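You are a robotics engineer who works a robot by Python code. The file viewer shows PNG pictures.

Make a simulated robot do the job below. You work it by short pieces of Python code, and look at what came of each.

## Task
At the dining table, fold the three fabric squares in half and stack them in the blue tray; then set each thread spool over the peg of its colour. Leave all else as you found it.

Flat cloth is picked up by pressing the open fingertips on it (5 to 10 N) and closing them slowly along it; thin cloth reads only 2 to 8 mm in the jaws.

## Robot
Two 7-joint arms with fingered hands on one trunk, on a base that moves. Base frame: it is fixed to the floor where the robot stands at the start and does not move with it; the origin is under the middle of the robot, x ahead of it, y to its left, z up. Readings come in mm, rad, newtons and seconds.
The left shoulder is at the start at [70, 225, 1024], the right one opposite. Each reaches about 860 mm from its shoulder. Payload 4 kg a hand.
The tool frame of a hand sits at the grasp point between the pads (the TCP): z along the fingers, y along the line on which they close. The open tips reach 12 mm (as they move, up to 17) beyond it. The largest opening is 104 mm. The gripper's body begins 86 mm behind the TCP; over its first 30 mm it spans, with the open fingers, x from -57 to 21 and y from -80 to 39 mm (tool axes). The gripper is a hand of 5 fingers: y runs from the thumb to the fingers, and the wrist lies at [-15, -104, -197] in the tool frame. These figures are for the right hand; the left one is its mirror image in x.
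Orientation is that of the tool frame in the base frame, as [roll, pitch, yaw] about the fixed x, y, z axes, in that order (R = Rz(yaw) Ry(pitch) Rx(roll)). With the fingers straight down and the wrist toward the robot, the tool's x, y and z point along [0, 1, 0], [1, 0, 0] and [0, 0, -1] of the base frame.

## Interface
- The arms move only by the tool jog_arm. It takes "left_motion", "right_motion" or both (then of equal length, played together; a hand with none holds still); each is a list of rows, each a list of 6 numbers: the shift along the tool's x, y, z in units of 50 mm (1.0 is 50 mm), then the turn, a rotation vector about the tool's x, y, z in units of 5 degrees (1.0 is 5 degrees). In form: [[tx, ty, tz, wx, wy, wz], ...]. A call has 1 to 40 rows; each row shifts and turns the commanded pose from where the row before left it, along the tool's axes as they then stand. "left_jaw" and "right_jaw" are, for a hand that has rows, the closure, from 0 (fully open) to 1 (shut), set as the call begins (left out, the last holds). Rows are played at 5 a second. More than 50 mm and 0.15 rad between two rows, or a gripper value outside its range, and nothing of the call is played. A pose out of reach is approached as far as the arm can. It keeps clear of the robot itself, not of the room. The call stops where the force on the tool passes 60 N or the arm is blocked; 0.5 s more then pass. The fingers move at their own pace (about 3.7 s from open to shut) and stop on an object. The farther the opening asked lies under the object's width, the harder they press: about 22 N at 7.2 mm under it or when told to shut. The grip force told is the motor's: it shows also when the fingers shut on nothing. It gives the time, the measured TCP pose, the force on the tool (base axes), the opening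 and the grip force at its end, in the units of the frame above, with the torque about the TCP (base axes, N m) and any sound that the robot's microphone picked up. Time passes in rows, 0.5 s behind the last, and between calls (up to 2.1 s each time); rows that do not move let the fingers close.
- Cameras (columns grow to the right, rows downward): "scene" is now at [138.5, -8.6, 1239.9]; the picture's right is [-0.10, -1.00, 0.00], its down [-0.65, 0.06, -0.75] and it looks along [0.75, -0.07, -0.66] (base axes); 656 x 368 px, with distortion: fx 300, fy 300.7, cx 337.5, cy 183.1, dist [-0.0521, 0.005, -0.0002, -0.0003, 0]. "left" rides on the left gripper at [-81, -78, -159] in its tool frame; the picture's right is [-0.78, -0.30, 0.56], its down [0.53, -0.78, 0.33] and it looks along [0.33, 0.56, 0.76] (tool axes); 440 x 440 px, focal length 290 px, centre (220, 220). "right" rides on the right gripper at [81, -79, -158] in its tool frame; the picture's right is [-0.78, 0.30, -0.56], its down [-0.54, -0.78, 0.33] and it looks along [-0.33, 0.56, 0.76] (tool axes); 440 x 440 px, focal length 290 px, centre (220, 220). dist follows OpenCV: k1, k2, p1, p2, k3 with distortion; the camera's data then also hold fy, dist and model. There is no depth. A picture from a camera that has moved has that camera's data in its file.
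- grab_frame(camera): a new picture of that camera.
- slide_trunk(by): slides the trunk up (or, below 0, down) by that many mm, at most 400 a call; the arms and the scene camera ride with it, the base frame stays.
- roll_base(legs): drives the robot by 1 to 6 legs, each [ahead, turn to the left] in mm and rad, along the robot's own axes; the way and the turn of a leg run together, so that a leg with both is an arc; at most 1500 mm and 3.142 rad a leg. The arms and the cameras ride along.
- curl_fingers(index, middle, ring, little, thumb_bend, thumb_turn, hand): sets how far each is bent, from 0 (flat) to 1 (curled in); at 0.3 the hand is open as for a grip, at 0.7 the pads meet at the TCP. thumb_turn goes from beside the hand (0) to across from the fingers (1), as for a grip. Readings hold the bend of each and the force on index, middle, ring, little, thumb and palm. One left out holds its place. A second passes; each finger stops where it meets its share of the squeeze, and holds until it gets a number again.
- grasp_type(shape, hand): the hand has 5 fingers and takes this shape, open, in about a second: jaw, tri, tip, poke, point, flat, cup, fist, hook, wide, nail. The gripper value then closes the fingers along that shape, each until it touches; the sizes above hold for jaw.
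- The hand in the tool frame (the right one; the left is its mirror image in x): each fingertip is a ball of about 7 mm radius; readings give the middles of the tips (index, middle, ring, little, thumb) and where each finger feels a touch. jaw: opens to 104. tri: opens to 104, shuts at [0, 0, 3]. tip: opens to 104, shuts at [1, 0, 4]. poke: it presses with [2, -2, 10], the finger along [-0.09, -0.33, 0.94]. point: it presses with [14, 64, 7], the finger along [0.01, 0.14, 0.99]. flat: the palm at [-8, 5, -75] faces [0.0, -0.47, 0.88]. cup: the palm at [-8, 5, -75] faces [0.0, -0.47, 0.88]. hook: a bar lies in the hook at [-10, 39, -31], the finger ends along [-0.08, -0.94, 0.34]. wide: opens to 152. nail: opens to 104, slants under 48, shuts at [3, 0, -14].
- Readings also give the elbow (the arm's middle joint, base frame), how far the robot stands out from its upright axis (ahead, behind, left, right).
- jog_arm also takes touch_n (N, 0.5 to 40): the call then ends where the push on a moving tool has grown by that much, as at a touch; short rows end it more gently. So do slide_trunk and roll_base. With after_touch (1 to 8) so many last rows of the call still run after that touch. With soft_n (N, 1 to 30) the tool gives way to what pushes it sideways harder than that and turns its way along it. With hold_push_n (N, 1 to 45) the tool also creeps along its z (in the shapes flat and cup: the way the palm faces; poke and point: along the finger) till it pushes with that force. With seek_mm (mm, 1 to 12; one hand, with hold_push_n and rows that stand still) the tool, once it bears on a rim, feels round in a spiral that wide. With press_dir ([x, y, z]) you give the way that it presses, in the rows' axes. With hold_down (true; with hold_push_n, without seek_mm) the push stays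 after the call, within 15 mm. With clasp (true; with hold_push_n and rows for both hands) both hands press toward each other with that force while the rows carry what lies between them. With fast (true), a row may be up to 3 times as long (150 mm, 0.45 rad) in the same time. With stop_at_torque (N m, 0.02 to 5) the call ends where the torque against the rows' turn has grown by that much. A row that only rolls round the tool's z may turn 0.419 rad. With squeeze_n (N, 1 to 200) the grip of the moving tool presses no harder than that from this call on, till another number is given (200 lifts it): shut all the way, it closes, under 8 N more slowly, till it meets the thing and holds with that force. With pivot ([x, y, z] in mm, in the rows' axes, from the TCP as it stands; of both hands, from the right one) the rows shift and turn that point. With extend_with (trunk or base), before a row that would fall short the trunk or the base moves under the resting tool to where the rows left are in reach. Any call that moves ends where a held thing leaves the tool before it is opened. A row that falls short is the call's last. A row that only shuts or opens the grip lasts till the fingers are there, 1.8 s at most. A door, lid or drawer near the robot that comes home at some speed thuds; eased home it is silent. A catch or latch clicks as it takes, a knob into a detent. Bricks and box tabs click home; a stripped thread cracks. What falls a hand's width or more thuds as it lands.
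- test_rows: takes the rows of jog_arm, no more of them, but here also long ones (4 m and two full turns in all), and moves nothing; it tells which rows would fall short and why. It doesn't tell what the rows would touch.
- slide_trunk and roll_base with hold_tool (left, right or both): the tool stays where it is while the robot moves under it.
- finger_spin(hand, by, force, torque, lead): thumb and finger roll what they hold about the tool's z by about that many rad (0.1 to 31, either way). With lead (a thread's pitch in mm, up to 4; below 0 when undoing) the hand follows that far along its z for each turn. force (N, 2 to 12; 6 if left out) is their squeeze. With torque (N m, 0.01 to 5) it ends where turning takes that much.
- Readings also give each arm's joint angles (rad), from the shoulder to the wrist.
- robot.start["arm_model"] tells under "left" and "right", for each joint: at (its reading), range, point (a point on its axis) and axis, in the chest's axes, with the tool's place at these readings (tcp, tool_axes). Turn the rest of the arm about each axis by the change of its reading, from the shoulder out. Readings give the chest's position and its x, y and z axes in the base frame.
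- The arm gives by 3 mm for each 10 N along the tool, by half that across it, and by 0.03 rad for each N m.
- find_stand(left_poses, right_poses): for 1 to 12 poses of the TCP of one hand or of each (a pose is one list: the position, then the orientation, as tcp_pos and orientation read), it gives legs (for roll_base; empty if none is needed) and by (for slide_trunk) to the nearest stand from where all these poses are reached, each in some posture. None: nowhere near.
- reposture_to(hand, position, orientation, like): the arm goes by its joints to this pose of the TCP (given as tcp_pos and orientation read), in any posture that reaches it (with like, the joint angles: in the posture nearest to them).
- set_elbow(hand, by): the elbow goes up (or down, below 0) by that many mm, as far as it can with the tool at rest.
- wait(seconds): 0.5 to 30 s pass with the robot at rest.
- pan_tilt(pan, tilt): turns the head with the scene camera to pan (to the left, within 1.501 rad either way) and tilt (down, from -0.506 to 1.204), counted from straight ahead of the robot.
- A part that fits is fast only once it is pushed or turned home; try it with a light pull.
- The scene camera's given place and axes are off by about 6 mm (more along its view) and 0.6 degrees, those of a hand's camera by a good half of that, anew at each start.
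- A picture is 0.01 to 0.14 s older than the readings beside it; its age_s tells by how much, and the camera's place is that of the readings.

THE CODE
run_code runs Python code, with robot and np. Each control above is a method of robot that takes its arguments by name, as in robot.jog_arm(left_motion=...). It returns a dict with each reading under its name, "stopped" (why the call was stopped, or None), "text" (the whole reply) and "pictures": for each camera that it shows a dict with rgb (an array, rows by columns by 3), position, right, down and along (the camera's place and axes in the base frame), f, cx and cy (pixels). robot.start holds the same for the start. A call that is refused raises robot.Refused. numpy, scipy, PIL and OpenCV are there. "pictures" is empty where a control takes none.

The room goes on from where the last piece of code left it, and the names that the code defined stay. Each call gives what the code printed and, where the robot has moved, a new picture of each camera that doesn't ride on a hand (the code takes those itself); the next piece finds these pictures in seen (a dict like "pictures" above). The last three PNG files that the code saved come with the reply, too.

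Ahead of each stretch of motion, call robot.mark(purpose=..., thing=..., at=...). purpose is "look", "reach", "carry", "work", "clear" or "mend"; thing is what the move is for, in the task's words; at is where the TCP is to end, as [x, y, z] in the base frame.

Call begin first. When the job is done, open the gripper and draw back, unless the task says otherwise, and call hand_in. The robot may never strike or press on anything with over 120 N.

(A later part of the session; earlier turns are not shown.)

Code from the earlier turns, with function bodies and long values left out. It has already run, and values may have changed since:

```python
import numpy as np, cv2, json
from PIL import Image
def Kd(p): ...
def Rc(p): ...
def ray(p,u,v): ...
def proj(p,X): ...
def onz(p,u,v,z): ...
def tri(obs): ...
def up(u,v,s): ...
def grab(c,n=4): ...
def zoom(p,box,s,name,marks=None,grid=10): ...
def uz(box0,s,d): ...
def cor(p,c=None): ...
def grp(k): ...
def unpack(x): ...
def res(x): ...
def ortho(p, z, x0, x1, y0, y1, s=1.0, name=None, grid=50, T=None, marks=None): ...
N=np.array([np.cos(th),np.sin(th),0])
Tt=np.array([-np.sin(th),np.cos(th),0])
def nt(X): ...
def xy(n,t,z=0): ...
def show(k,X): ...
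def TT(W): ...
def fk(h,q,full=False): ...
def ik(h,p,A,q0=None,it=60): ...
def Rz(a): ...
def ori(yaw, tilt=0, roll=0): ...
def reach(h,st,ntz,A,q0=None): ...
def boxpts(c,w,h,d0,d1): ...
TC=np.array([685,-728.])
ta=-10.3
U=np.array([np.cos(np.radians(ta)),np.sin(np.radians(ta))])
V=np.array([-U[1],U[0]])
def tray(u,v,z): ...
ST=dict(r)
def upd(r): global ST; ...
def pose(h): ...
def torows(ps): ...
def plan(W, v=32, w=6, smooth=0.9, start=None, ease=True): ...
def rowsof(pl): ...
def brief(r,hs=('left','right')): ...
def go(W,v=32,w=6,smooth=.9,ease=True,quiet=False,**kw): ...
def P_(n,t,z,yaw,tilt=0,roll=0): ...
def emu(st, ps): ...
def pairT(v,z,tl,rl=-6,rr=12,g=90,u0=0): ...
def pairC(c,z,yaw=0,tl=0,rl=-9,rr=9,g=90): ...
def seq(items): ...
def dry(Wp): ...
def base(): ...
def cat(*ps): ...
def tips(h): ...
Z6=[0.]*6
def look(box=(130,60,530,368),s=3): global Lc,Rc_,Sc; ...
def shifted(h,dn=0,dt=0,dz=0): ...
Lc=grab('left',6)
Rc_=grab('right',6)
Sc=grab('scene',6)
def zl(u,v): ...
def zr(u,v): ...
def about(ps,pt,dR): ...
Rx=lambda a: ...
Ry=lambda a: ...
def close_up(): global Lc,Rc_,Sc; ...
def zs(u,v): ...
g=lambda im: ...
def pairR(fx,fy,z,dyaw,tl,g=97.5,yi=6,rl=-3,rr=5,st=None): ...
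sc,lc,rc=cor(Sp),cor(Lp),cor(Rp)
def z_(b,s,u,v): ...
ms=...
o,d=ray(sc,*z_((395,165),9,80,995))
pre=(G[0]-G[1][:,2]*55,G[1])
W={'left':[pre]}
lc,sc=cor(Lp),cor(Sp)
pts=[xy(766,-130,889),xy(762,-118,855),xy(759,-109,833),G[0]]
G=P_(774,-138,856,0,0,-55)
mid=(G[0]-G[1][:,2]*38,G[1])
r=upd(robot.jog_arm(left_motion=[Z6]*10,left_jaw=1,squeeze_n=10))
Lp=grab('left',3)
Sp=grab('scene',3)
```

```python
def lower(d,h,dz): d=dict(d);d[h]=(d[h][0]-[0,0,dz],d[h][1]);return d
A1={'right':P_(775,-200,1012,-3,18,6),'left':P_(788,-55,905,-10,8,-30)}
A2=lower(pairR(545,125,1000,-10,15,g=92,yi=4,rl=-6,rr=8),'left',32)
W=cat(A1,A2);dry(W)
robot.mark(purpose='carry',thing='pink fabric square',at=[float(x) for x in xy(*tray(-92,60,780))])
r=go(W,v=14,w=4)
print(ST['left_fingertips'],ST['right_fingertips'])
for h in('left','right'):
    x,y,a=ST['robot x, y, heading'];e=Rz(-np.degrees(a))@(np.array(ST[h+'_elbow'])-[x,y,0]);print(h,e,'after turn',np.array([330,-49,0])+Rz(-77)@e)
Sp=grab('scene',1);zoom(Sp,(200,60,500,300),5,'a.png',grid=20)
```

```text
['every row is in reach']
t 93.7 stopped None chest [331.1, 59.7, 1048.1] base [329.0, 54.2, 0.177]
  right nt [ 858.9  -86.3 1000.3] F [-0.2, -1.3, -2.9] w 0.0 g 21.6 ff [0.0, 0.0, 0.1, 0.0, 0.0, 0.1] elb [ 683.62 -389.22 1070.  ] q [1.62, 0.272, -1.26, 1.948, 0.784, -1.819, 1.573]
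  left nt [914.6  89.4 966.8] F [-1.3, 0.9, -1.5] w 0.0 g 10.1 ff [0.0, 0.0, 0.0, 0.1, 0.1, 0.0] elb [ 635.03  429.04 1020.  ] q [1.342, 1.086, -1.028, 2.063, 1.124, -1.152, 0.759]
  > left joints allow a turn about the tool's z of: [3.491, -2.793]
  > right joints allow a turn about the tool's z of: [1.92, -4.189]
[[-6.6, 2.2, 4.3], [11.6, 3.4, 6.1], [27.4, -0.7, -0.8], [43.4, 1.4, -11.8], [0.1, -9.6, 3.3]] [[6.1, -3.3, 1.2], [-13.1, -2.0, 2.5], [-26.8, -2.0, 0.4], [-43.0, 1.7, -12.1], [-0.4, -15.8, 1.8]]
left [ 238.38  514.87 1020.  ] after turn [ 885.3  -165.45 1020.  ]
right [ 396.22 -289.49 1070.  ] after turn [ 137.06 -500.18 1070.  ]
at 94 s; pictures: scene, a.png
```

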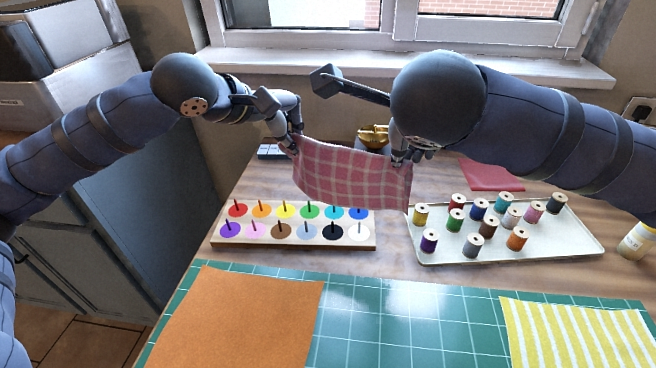

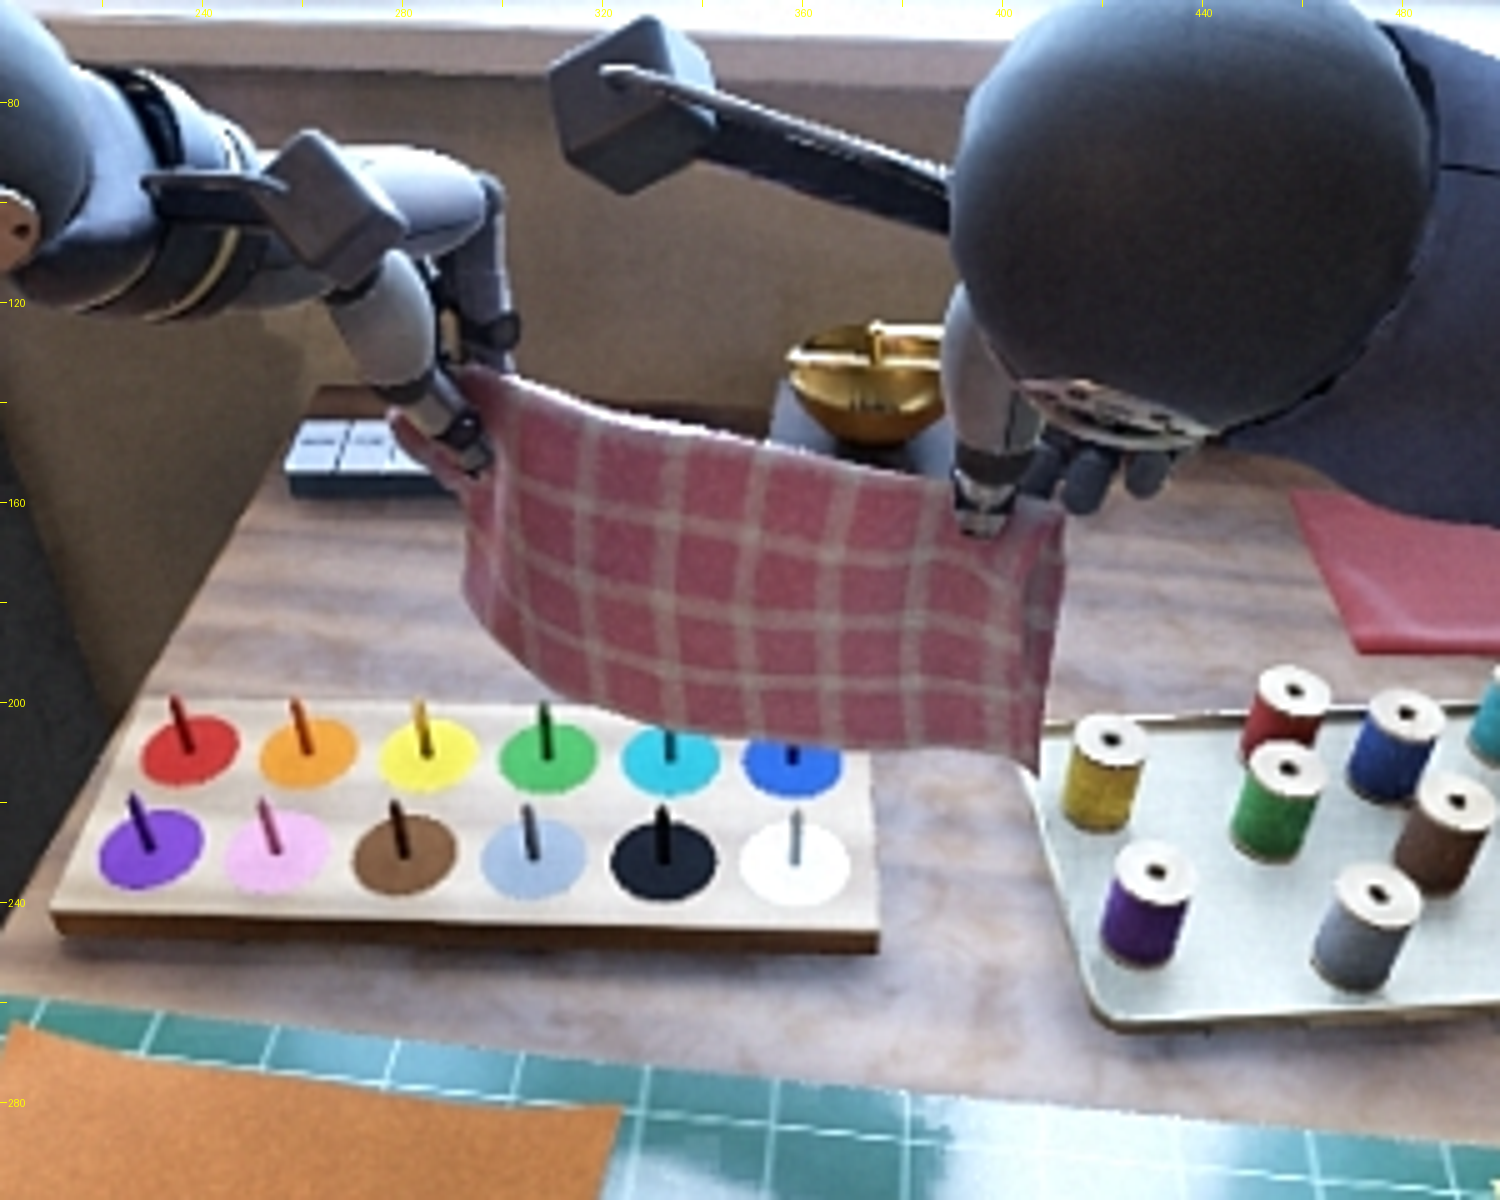

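```python
r=upd(robot.roll_base(legs=[[0,-1.21]]));brief(r);print(base())
print(ST['left_fingertips'],ST['right_fingertips'])
def look(box=(0,0,656,368),s=2,n=2):
    global Lc,Rc_,Sc
    Lc=grab('left',n);Rc_=grab('right',n);Sc=grab('scene',n)
    Image.fromarray(np.hstack([Lc['rgb'],Rc_['rgb']])).resize((1760,880),Image.BICUBIC).save('b.png')
    zoom(Sc,box,s,'a.png',grid=20)
look(n=1)
ortho(Rc_,781,480,950,-950,-480,2,'c.png',T=TT,grid=20)
```

```text
t 99.4 stopped None chest [331.6, 59.8, 1048.1] base [327.6, 57.4, -1.009]
  left nt [ 673.9 -534.7  966.8] F [1.6, 1.2, -0.7] w 0.0 g 10.1 ff [0.0, 0.1, 0.0, 0.0, 0.0, 0.1] elb [ 884.41 -150.25 1020.  ] q [1.342, 1.084, -1.026, 2.061, 1.127, -1.154, 0.75]
  right nt [ 490.2 -547.9 1000.3] F [0.5, -0.4, -0.9] w 0.0 g 21.8 ff [0.0, 0.0, 0.0, 0.1, 0.1, 0.1] elb [ 145.53 -497.54 1070.  ] q [1.62, 0.265, -1.257, 1.941, 0.789, -1.827, 1.573]
[329.43 -45.75 -75.66]
[[-6.6, 2.2, 4.3], [11.6, 3.4, 6.1], [27.4, -0.7, -0.8], [43.4, 1.4, -11.8], [1.5, -8.9, 3.6]] [[6.7, -2.7, 3.5], [-12.9, -3.7, 1.9], [-26.8, -2.0, 0.4], [-43.0, 1.7, -12.1], [0.7, -13.3, 0.9]]
at 100 s; pictures: scene, b.png, a.png, c.png
```

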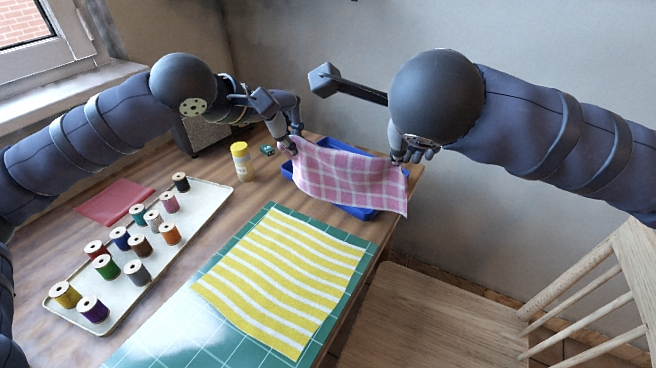

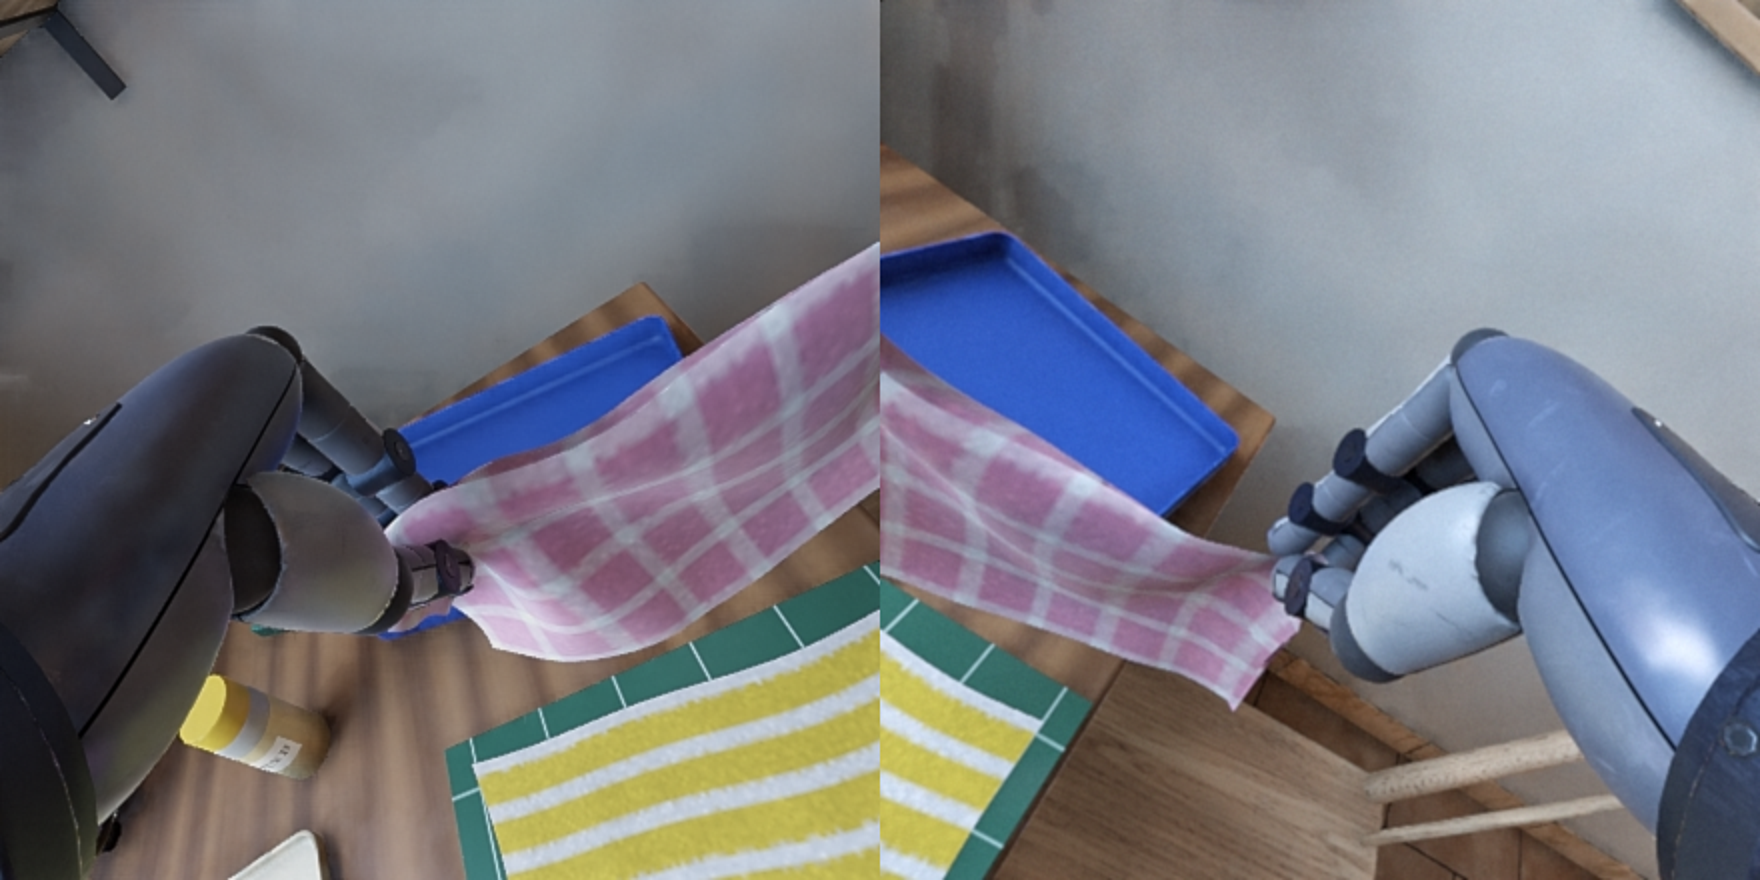

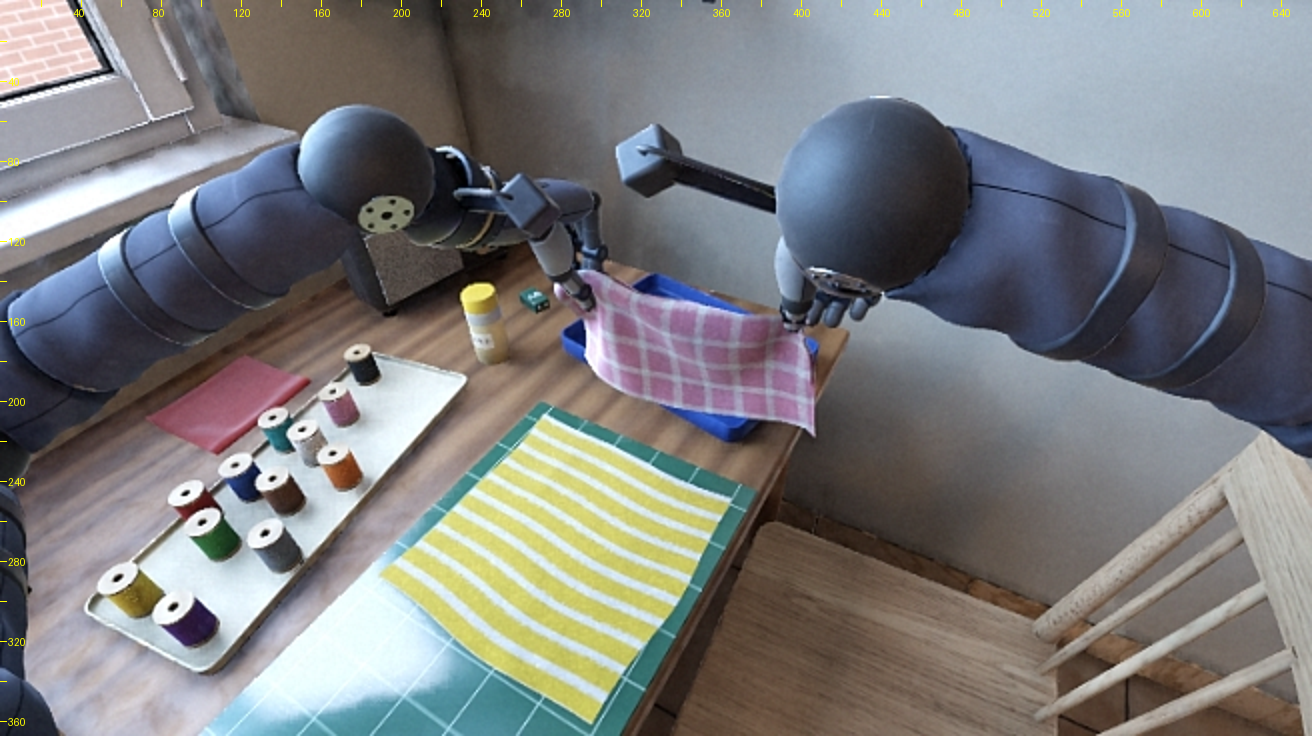

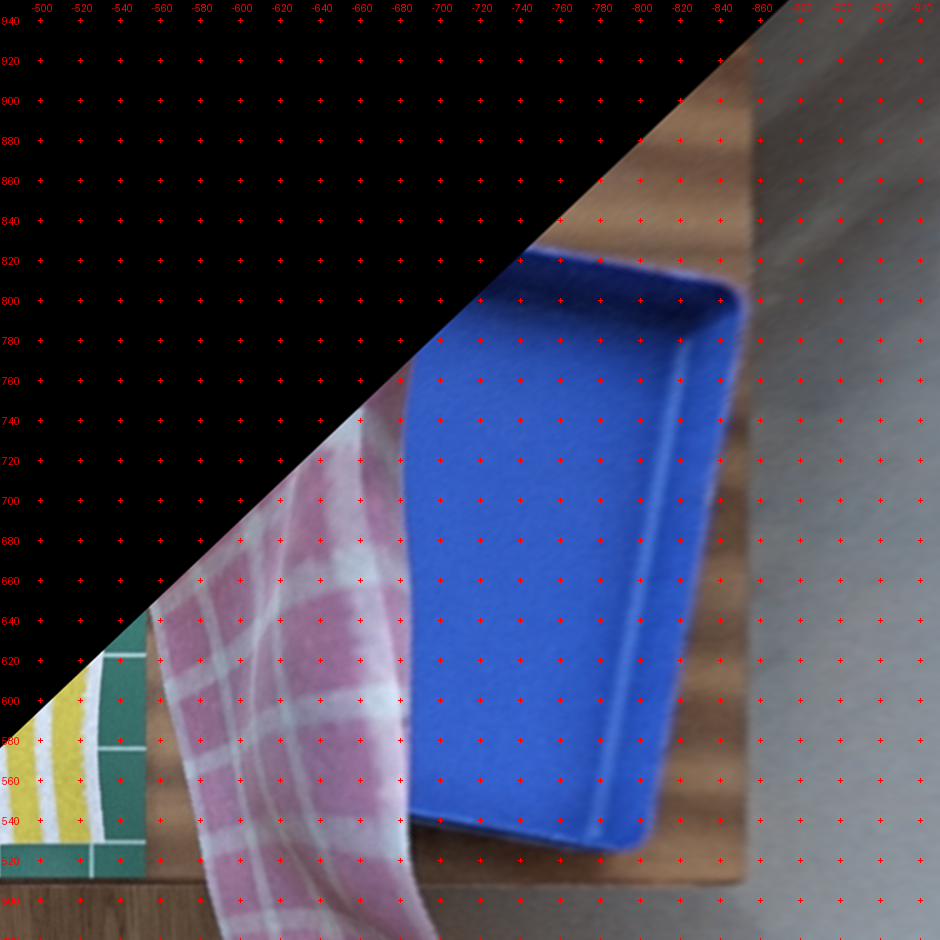

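```python
def LT(v,z,tl,dl=0,dv=0,g=92,u0=0,rl=-5,rr=14,yl=-3,yr=5): return {'left':P_(*tray(u0+g,v+dv,z-dl),ta-90+yl,tl,rl),'right':P_(*tray(u0-g,v,z),ta-90+yr,tl,rr)}
W=cat(LT(20,960,24,32),LT(-58,915,31,32))
dry(cat(LT(20,960,24,32),LT(-58,915,31,32),LT(-58,892,31,32),LT(10,838,24,25,-12),LT(62,782,12,4,-32)))
```

```text
['every row is in reach']
at 100 s; pictures: scene
```

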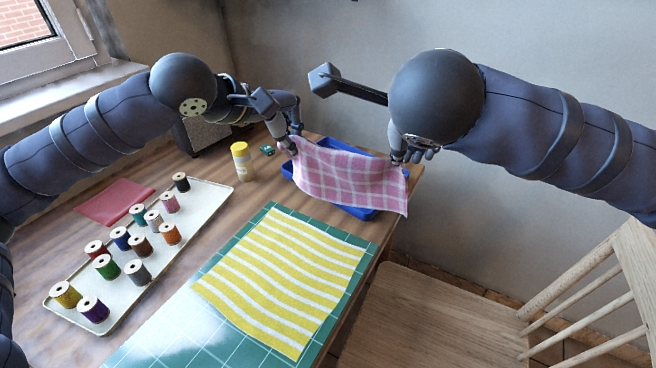

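```python
r=go(W,v=[20,14],w=4)
print(ST['left_fingertips'],ST['right_fingertips'])
look((220,60,480,260),5,n=1)
```

```text
t 105.3 stopped None chest [331.3, 59.3, 1046.7] base [327.6, 57.4, -1.007]
  left nt [ 765.1 -801.3  882.4] F [0.6, 2.2, -1.8] w 0.0 g 9.9 ff [0.1, 0.1, 0.1, 0.0, 0.1, 0.0] elb [ 749.06 -326.24  982.  ] q [1.318, 0.38, -0.81, 0.51, 1.707, -0.714, -0.834]
  right nt [ 583.4 -768.6  915. ] F [-1.0, -0.1, -1.0] w 0.0 g 22.3 ff [0.0, 0.0, 0.1, 0.1, 0.1, 0.0] elb [ 243.06 -478.51 1028.  ] q [1.513, -0.031, -1.555, 1.031, 0.323, -1.213, 1.67]
  > left joints allow a turn about the tool's z of: [0.0, 0.0]
  > right joints allow a turn about the tool's z of: [0.524, -1.047]
[[-6.6, 2.2, 4.3], [11.6, 3.4, 6.1], [26.9, -0.7, -0.4], [43.4, 1.4, -11.8], [1.5, -8.9, 3.6]] [[6.7, -2.7, 3.5], [-12.9, -3.7, 1.9], [-26.8, -2.0, 0.4], [-43.0, 1.7, -12.1], [0.7, -11.5, 1.3]]
at 106 s; pictures: scene, b.png, a.png
```

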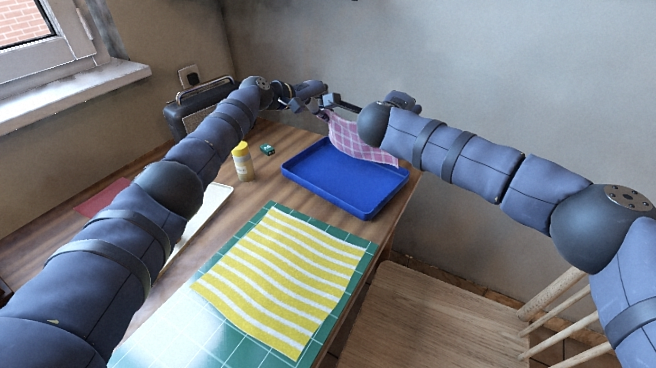

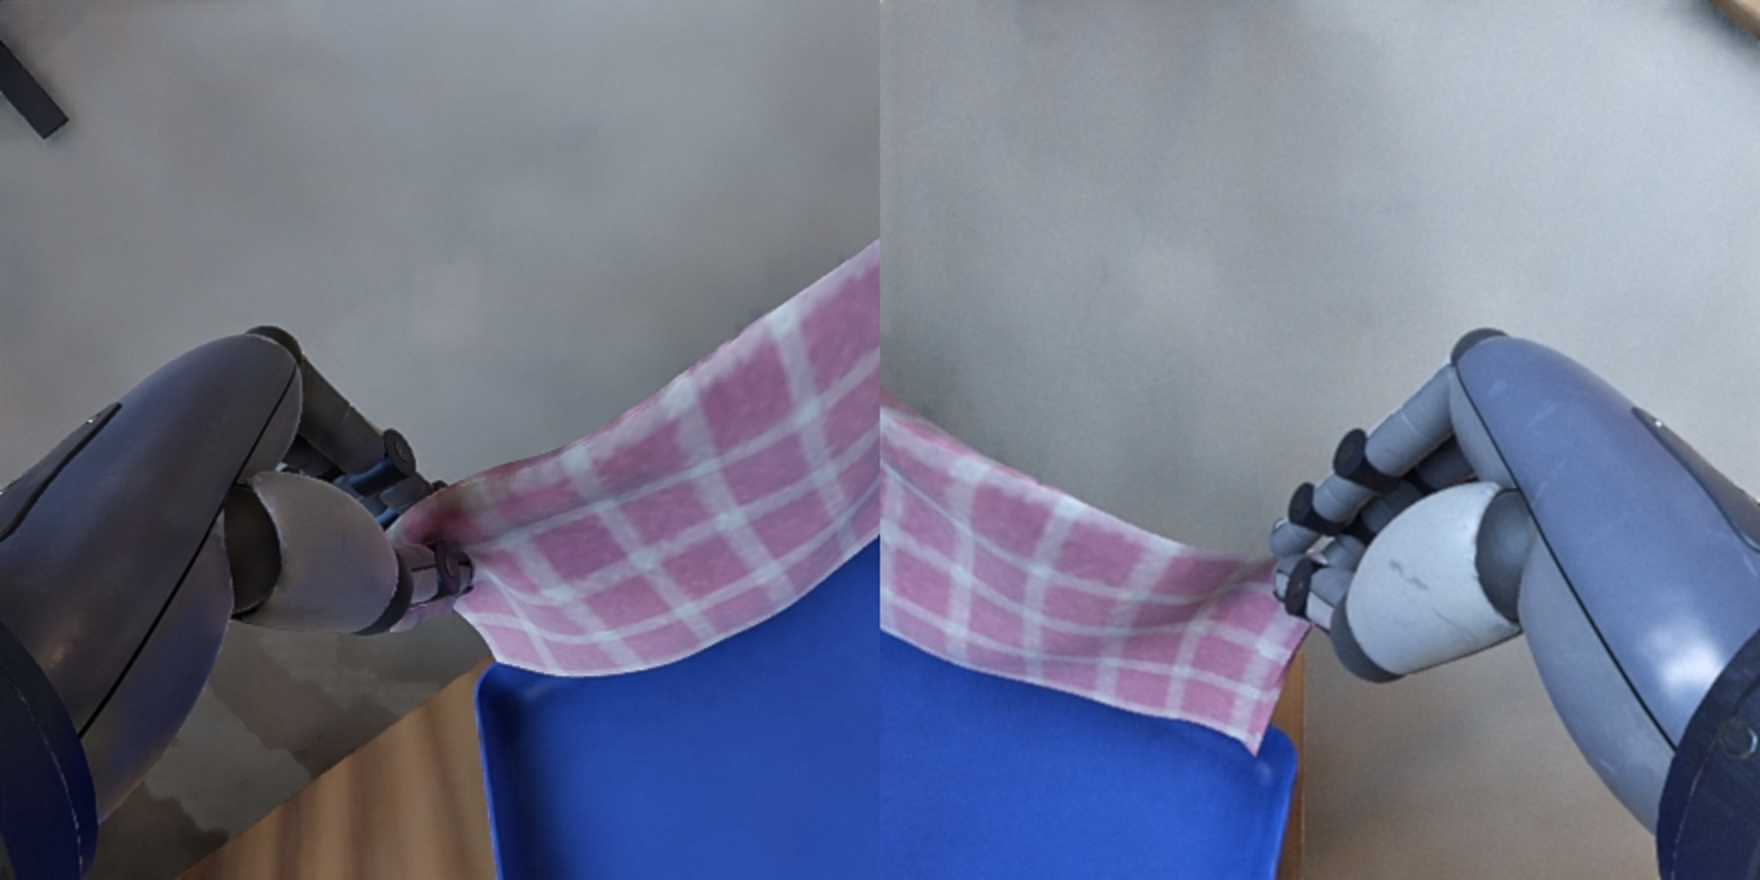

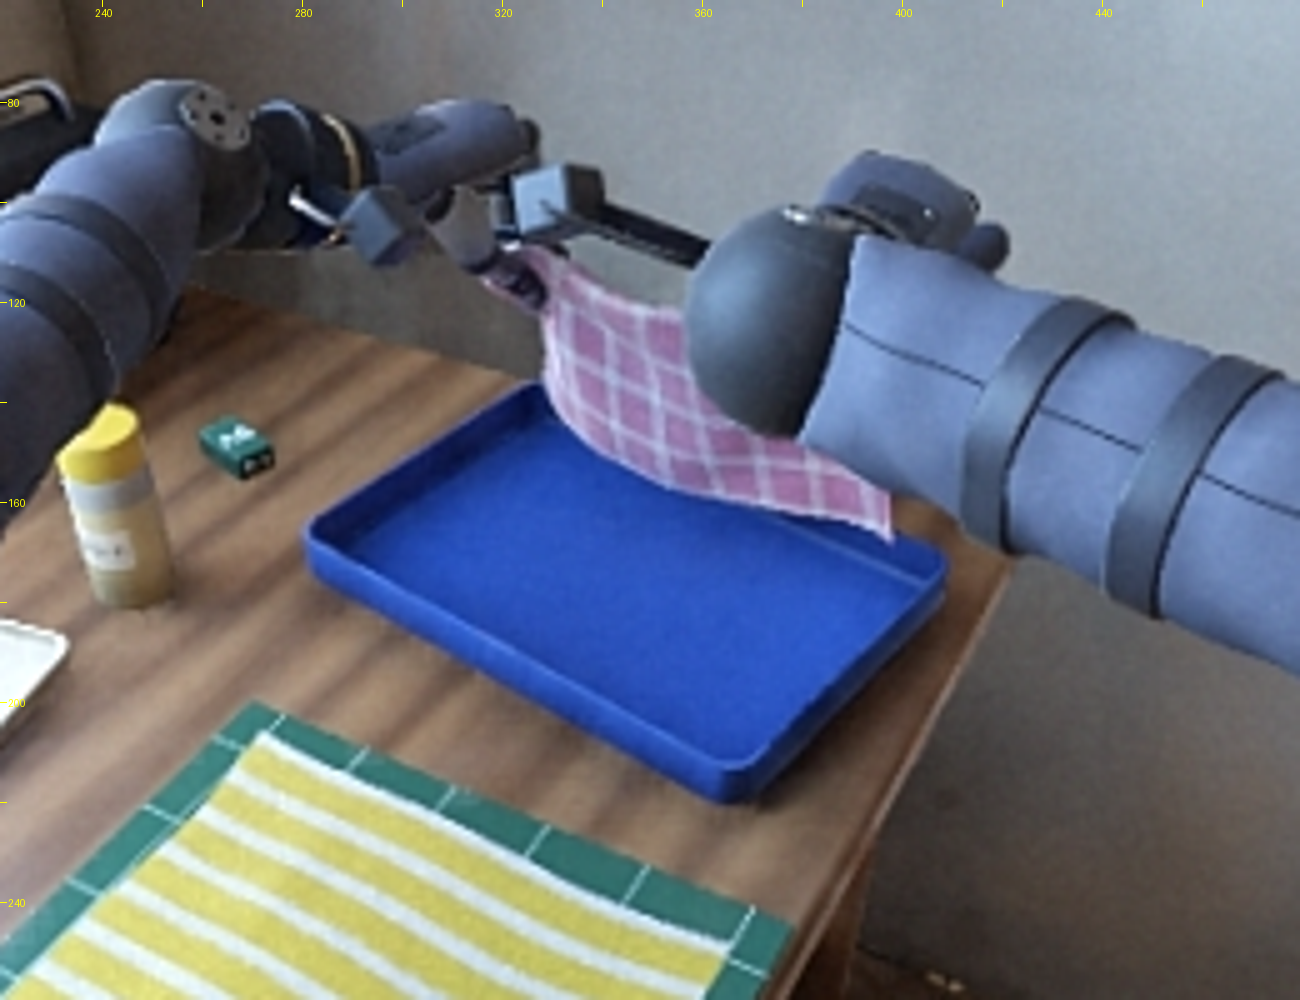

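```python
def uvz(X): q=nt(X);return np.array([(q[:2]-TC)@U,(q[:2]-TC)@V,q[2]])
sc,lc,rc=cor(Sc),cor(Lc),cor(Rc_)
for k,o in dict(R=[(sc,*z_((220,60),5,893,541)),(rc,*up(1256-880,756,2))],Lf=[(sc,*z_((220,60),5,546,388)),(lc,*up(497,660,2))],
   rimNR=[(sc,*z_((220,60),5,945,562)),(rc,*up(1293-880,750,2))],rimFR=[(sc,*z_((220,60),5,528,383)),(lc,*up(480,675,2))]).items():
    X,e=tri(o);print(k,uvz(X).round(),e)
for u,v in [(305,528),(735,768),(947,565),(530,382)]: print(uvz(onz(sc,*z_((220,60),5,u,v),781)).round())
for u,v in [(497,660),(570,676),(670,660),(770,617),(875,542)]:
    print([uvz(onz(lc,*up(u,v,2),z)).round() for z in (780,795)])
```

```text
R [-122.  -70.  798.] [0.8, 0.8]
Lf [122. -89. 789.] [3.7, 3.7]
rimNR [-143.  -93.  781.] [0.3, 0.3]
rimFR [130. -83. 793.] [3.7, 3.7]
[139.  94. 781.]
[-143.   96.  781.]
[-145.  -91.  781.]
[142. -93. 781.]
[array([ 126., -103.,  780.]), array([119., -89., 795.])]
[array([ 93., -76., 780.]), array([ 89., -63., 795.])]
[array([ 52., -62., 780.]), array([ 51., -50., 795.])]
[array([ 12., -60., 780.]), array([ 13., -48., 795.])]
[array([-35., -69., 780.]), array([-30., -57., 795.])]
at 106 s; pictures: none, as the robot has not moved
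```

```python
def LT2(vr,zr,vl,zl,tr,tl,g=92,u0=0,rl=-5,rr=14): return {'left':P_(*tray(u0+g,vl,zl),ta-93,tl,rl),'right':P_(*tray(u0-g,vr,zr),ta-85,tr,rr)}
W=cat(LT2(-50,886,-50,854,30,30),LT2(-8,864,-18,836,26,28),LT2(28,826,8,808,20,25),LT2(58,783,30,779,12,22,rr=10))
r=go(W,v=9,w=3)
print(ST['left_fingertips'],ST['right_fingertips'])
look((220,60,480,260),5,n=2)
```

```text
t 110.9 stopped None chest [331.2, 59.6, 1048.0] base [327.6, 57.4, -1.007]
  left nt [ 781.5 -715.3  779.7] F [0.5, 1.5, 0.6] w 0.0 g 10.0 ff [0.0, 0.1, 0.1, 0.6, 0.1, 0.0] elb [ 808.36 -249.74  926.  ] q [1.065, 0.641, -0.913, 0.937, 1.635, -0.674, -0.595]
  right nt [ 605.6 -654.9  783.4] F [0.7, 0.2, -0.7] w 0.0 g 21.8 ff [0.1, 0.0, 0.0, 0.0, 0.1, 0.1] elb [ 263.13 -461.85  971.  ] q [1.332, -0.105, -1.543, 1.124, 0.464, -1.396, 1.723]
  > left_touch: [-, -, -, [47.5, 0.8, -5.2], -]
  > left joints allow a turn about the tool's z of: [0.524, 0.0]
  > right joints allow a turn about the tool's z of: [0.524, -1.222]
[[-6.6, 2.2, 4.3], [11.6, 3.4, 6.1], [26.9, -0.7, -0.4], [43.4, 1.4, -11.8], [1.5, -8.9, 3.6]] [[7.6, -1.2, 2.1], [-12.9, -3.7, 1.9], [-26.8, -2.0, 0.4], [-43.0, 1.7, -12.1], [0.7, -11.5, 1.3]]
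at 111 s; pictures: scene, b.png, a.png
```

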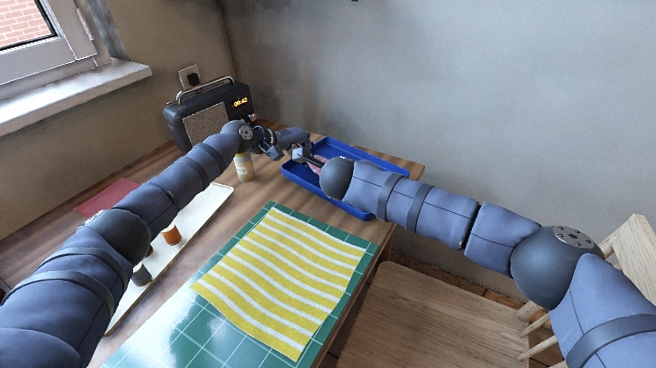

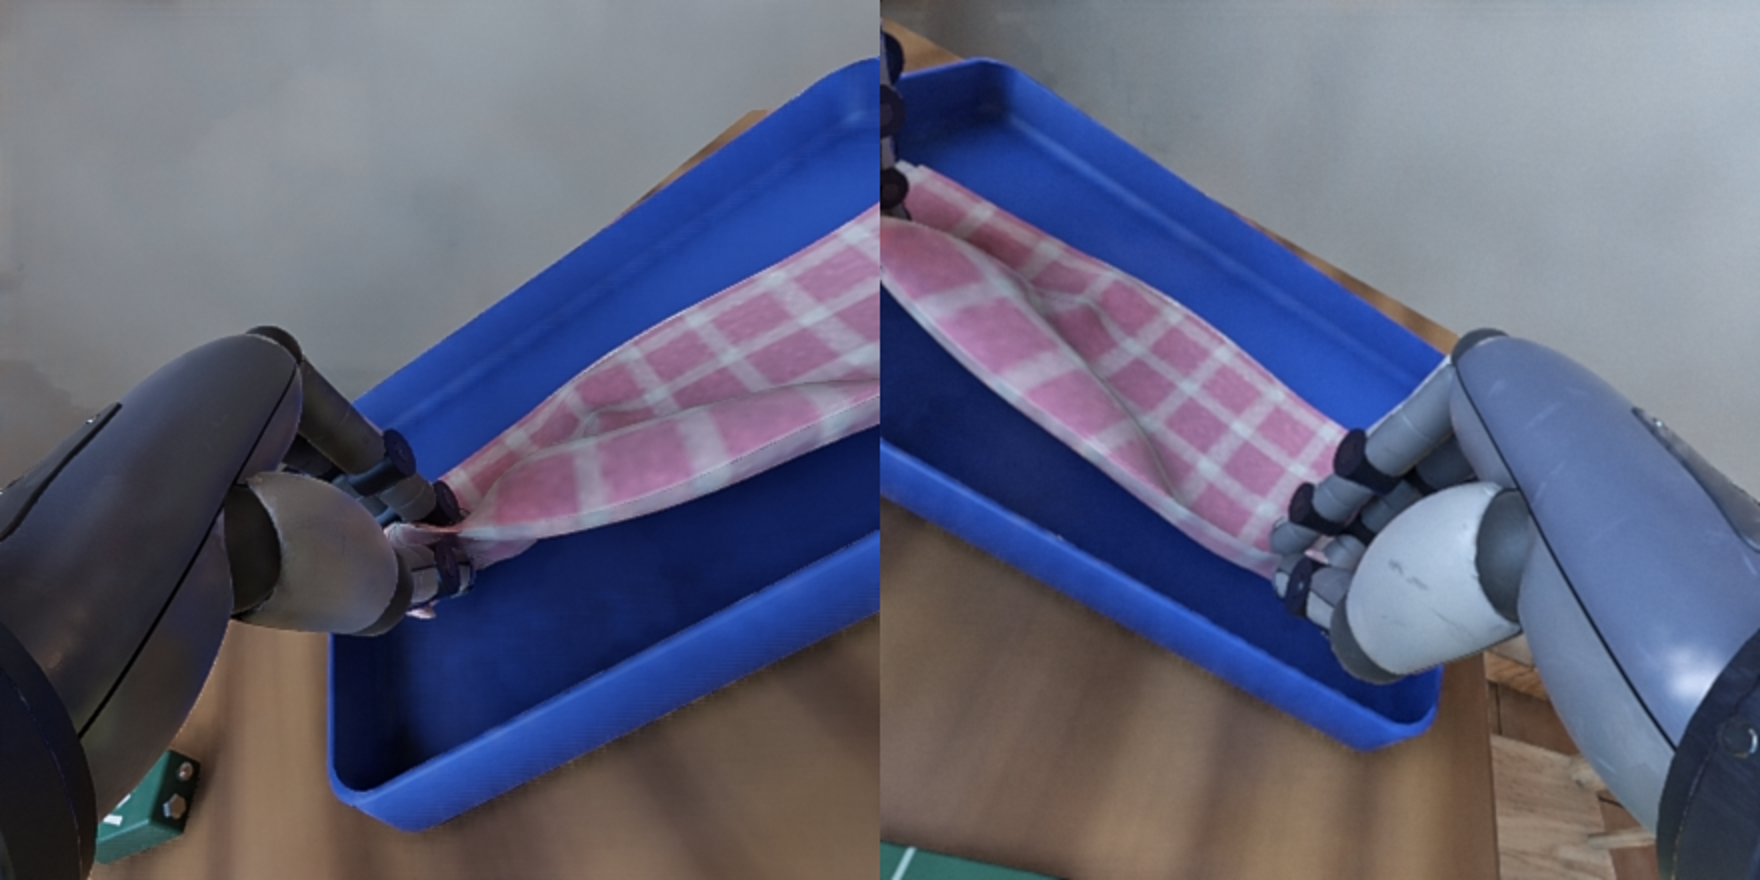

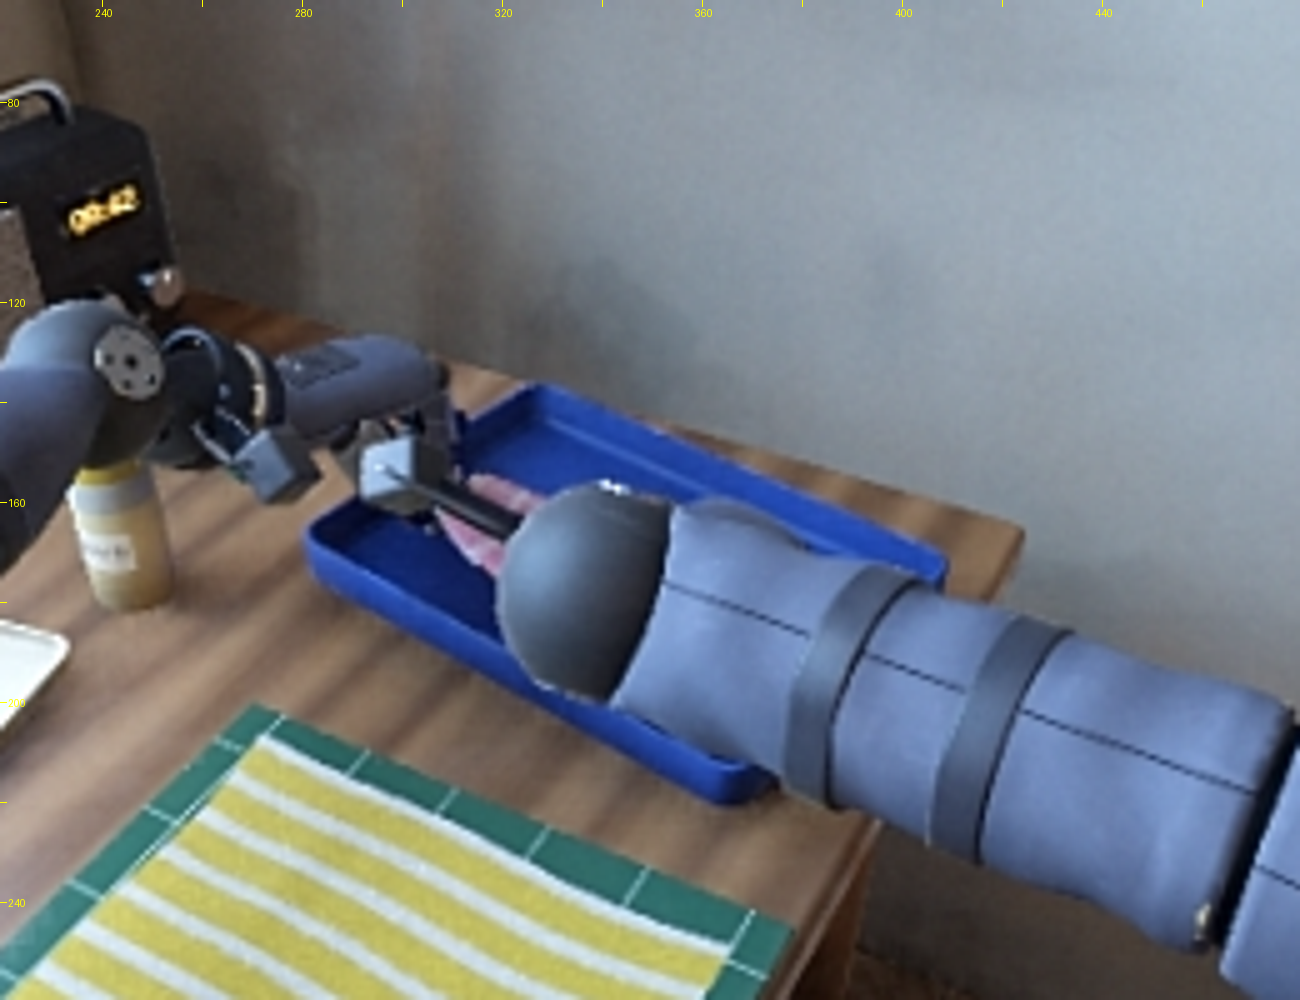

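```python
def TU(W): 
    q=TC+W[:,:1]*U+W[:,1:2]*V
    return q[:,:1]*N+q[:,1:2]*Tt+W[:,2:3]*np.array([0,0,1.])
def tipsU(h): p,A=pose(h);return np.array([uvz(p+A@np.array(t)) for t in ST[h+'_fingertips']])
def trayview(pics,z=758,name='c.png',s=2.6,marks=None):
    Image.fromarray(np.hstack([np.array(ortho(p,z,-165,165,-120,120,s,None,T=TU,grid=20,marks=marks)) for p in pics])).save(name)
trayview([Lc,Rc_],marks=np.r_[tipsU('left'),tipsU('right')])
```

```text
at 111 s; pictures: c.png
```

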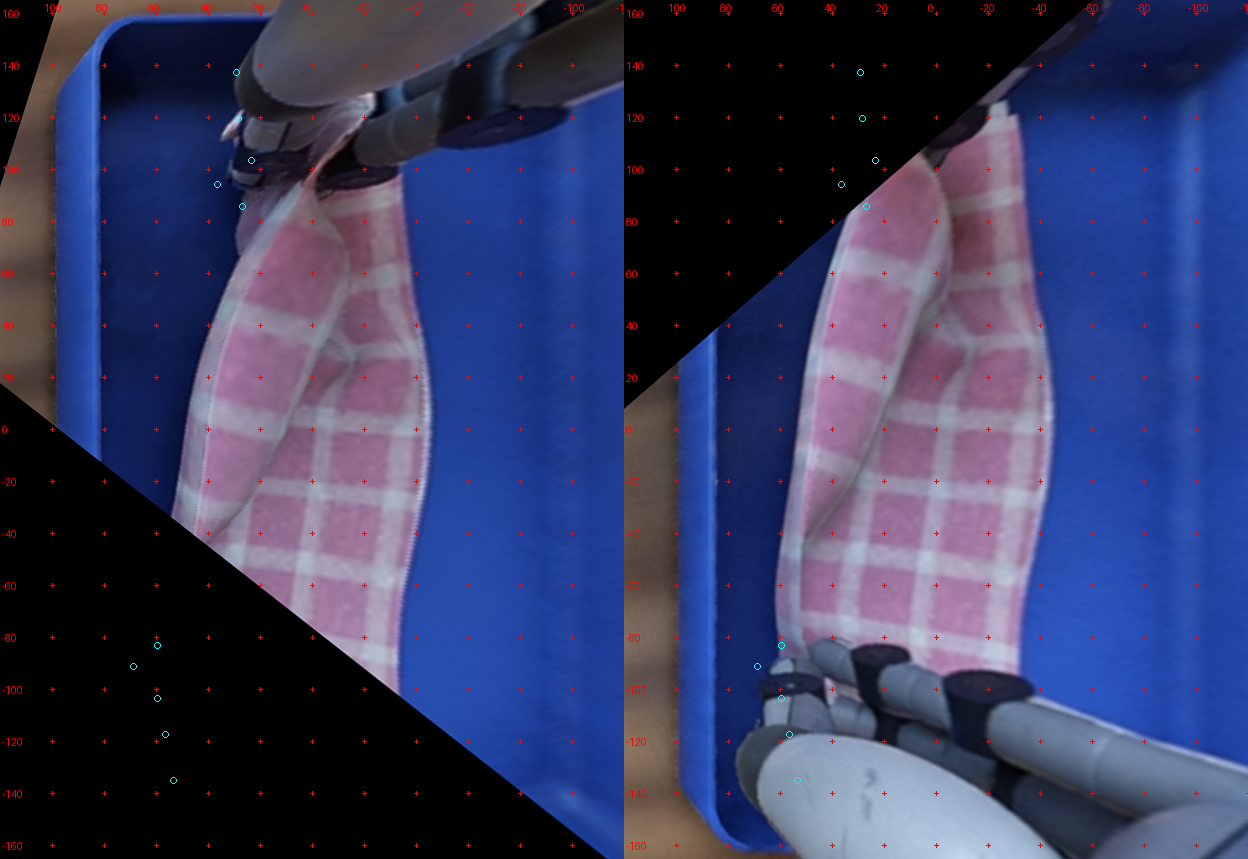

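```python
r=go(cat(LT2(44,777,14,775,12,24,g=91,u0=-2,rr=8)),v=5,w=2,quiet=True)
robot.mark(purpose='clear',thing='pink fabric square',at=[float(x) for x in xy(*tray(-93,70,850))])
r=upd(robot.jog_arm(left_motion=[Z6]*3,right_motion=[Z6]*3,left_jaw=.76,right_jaw=.82));brief(r)
look((220,60,480,260),5,n=2)
trayview([Lc,Rc_],marks=np.r_[tipsU('left'),tipsU('right')])
```

```text
t 114.6 stopped None chest [331.2, 59.5, 1048.0] base [327.6, 57.4, -1.007]
  left nt [ 774.2 -730.   775. ] F [0.3, 2.2, 0.5] w 25.5 g 0.0 ff [0.1, 0.1, 0.0, 0.0, 1.5, 0.0] elb [ 796.46 -260.61  922.  ] q [1.065, 0.592, -0.901, 0.885, 1.635, -0.639, -0.628]
  right nt [ 600.8 -668.3  776.7] F [0.4, 1.1, -1.5] w 17.3 g 0.0 ff [0.0, 0.0, 0.0, 0.0, 0.1, 0.0] elb [ 269.42 -458.63  971.  ] q [1.33, -0.126, -1.548, 1.049, 0.468, -1.375, 1.681]
  > left_mean force: [0.42, 2.69, 0.29]
  > left_touch: [-, -, -, -, [-3.8, -23.1, 11.8]]
  > right_mean force: [0.76, 0.64, -1.16]
  > left joints allow a turn about the tool's z of: [0.349, 0.0]
  > right joints allow a turn about the tool's z of: [0.349, -1.222]
at 115 s; pictures: scene, b.png, a.png, c.png
```

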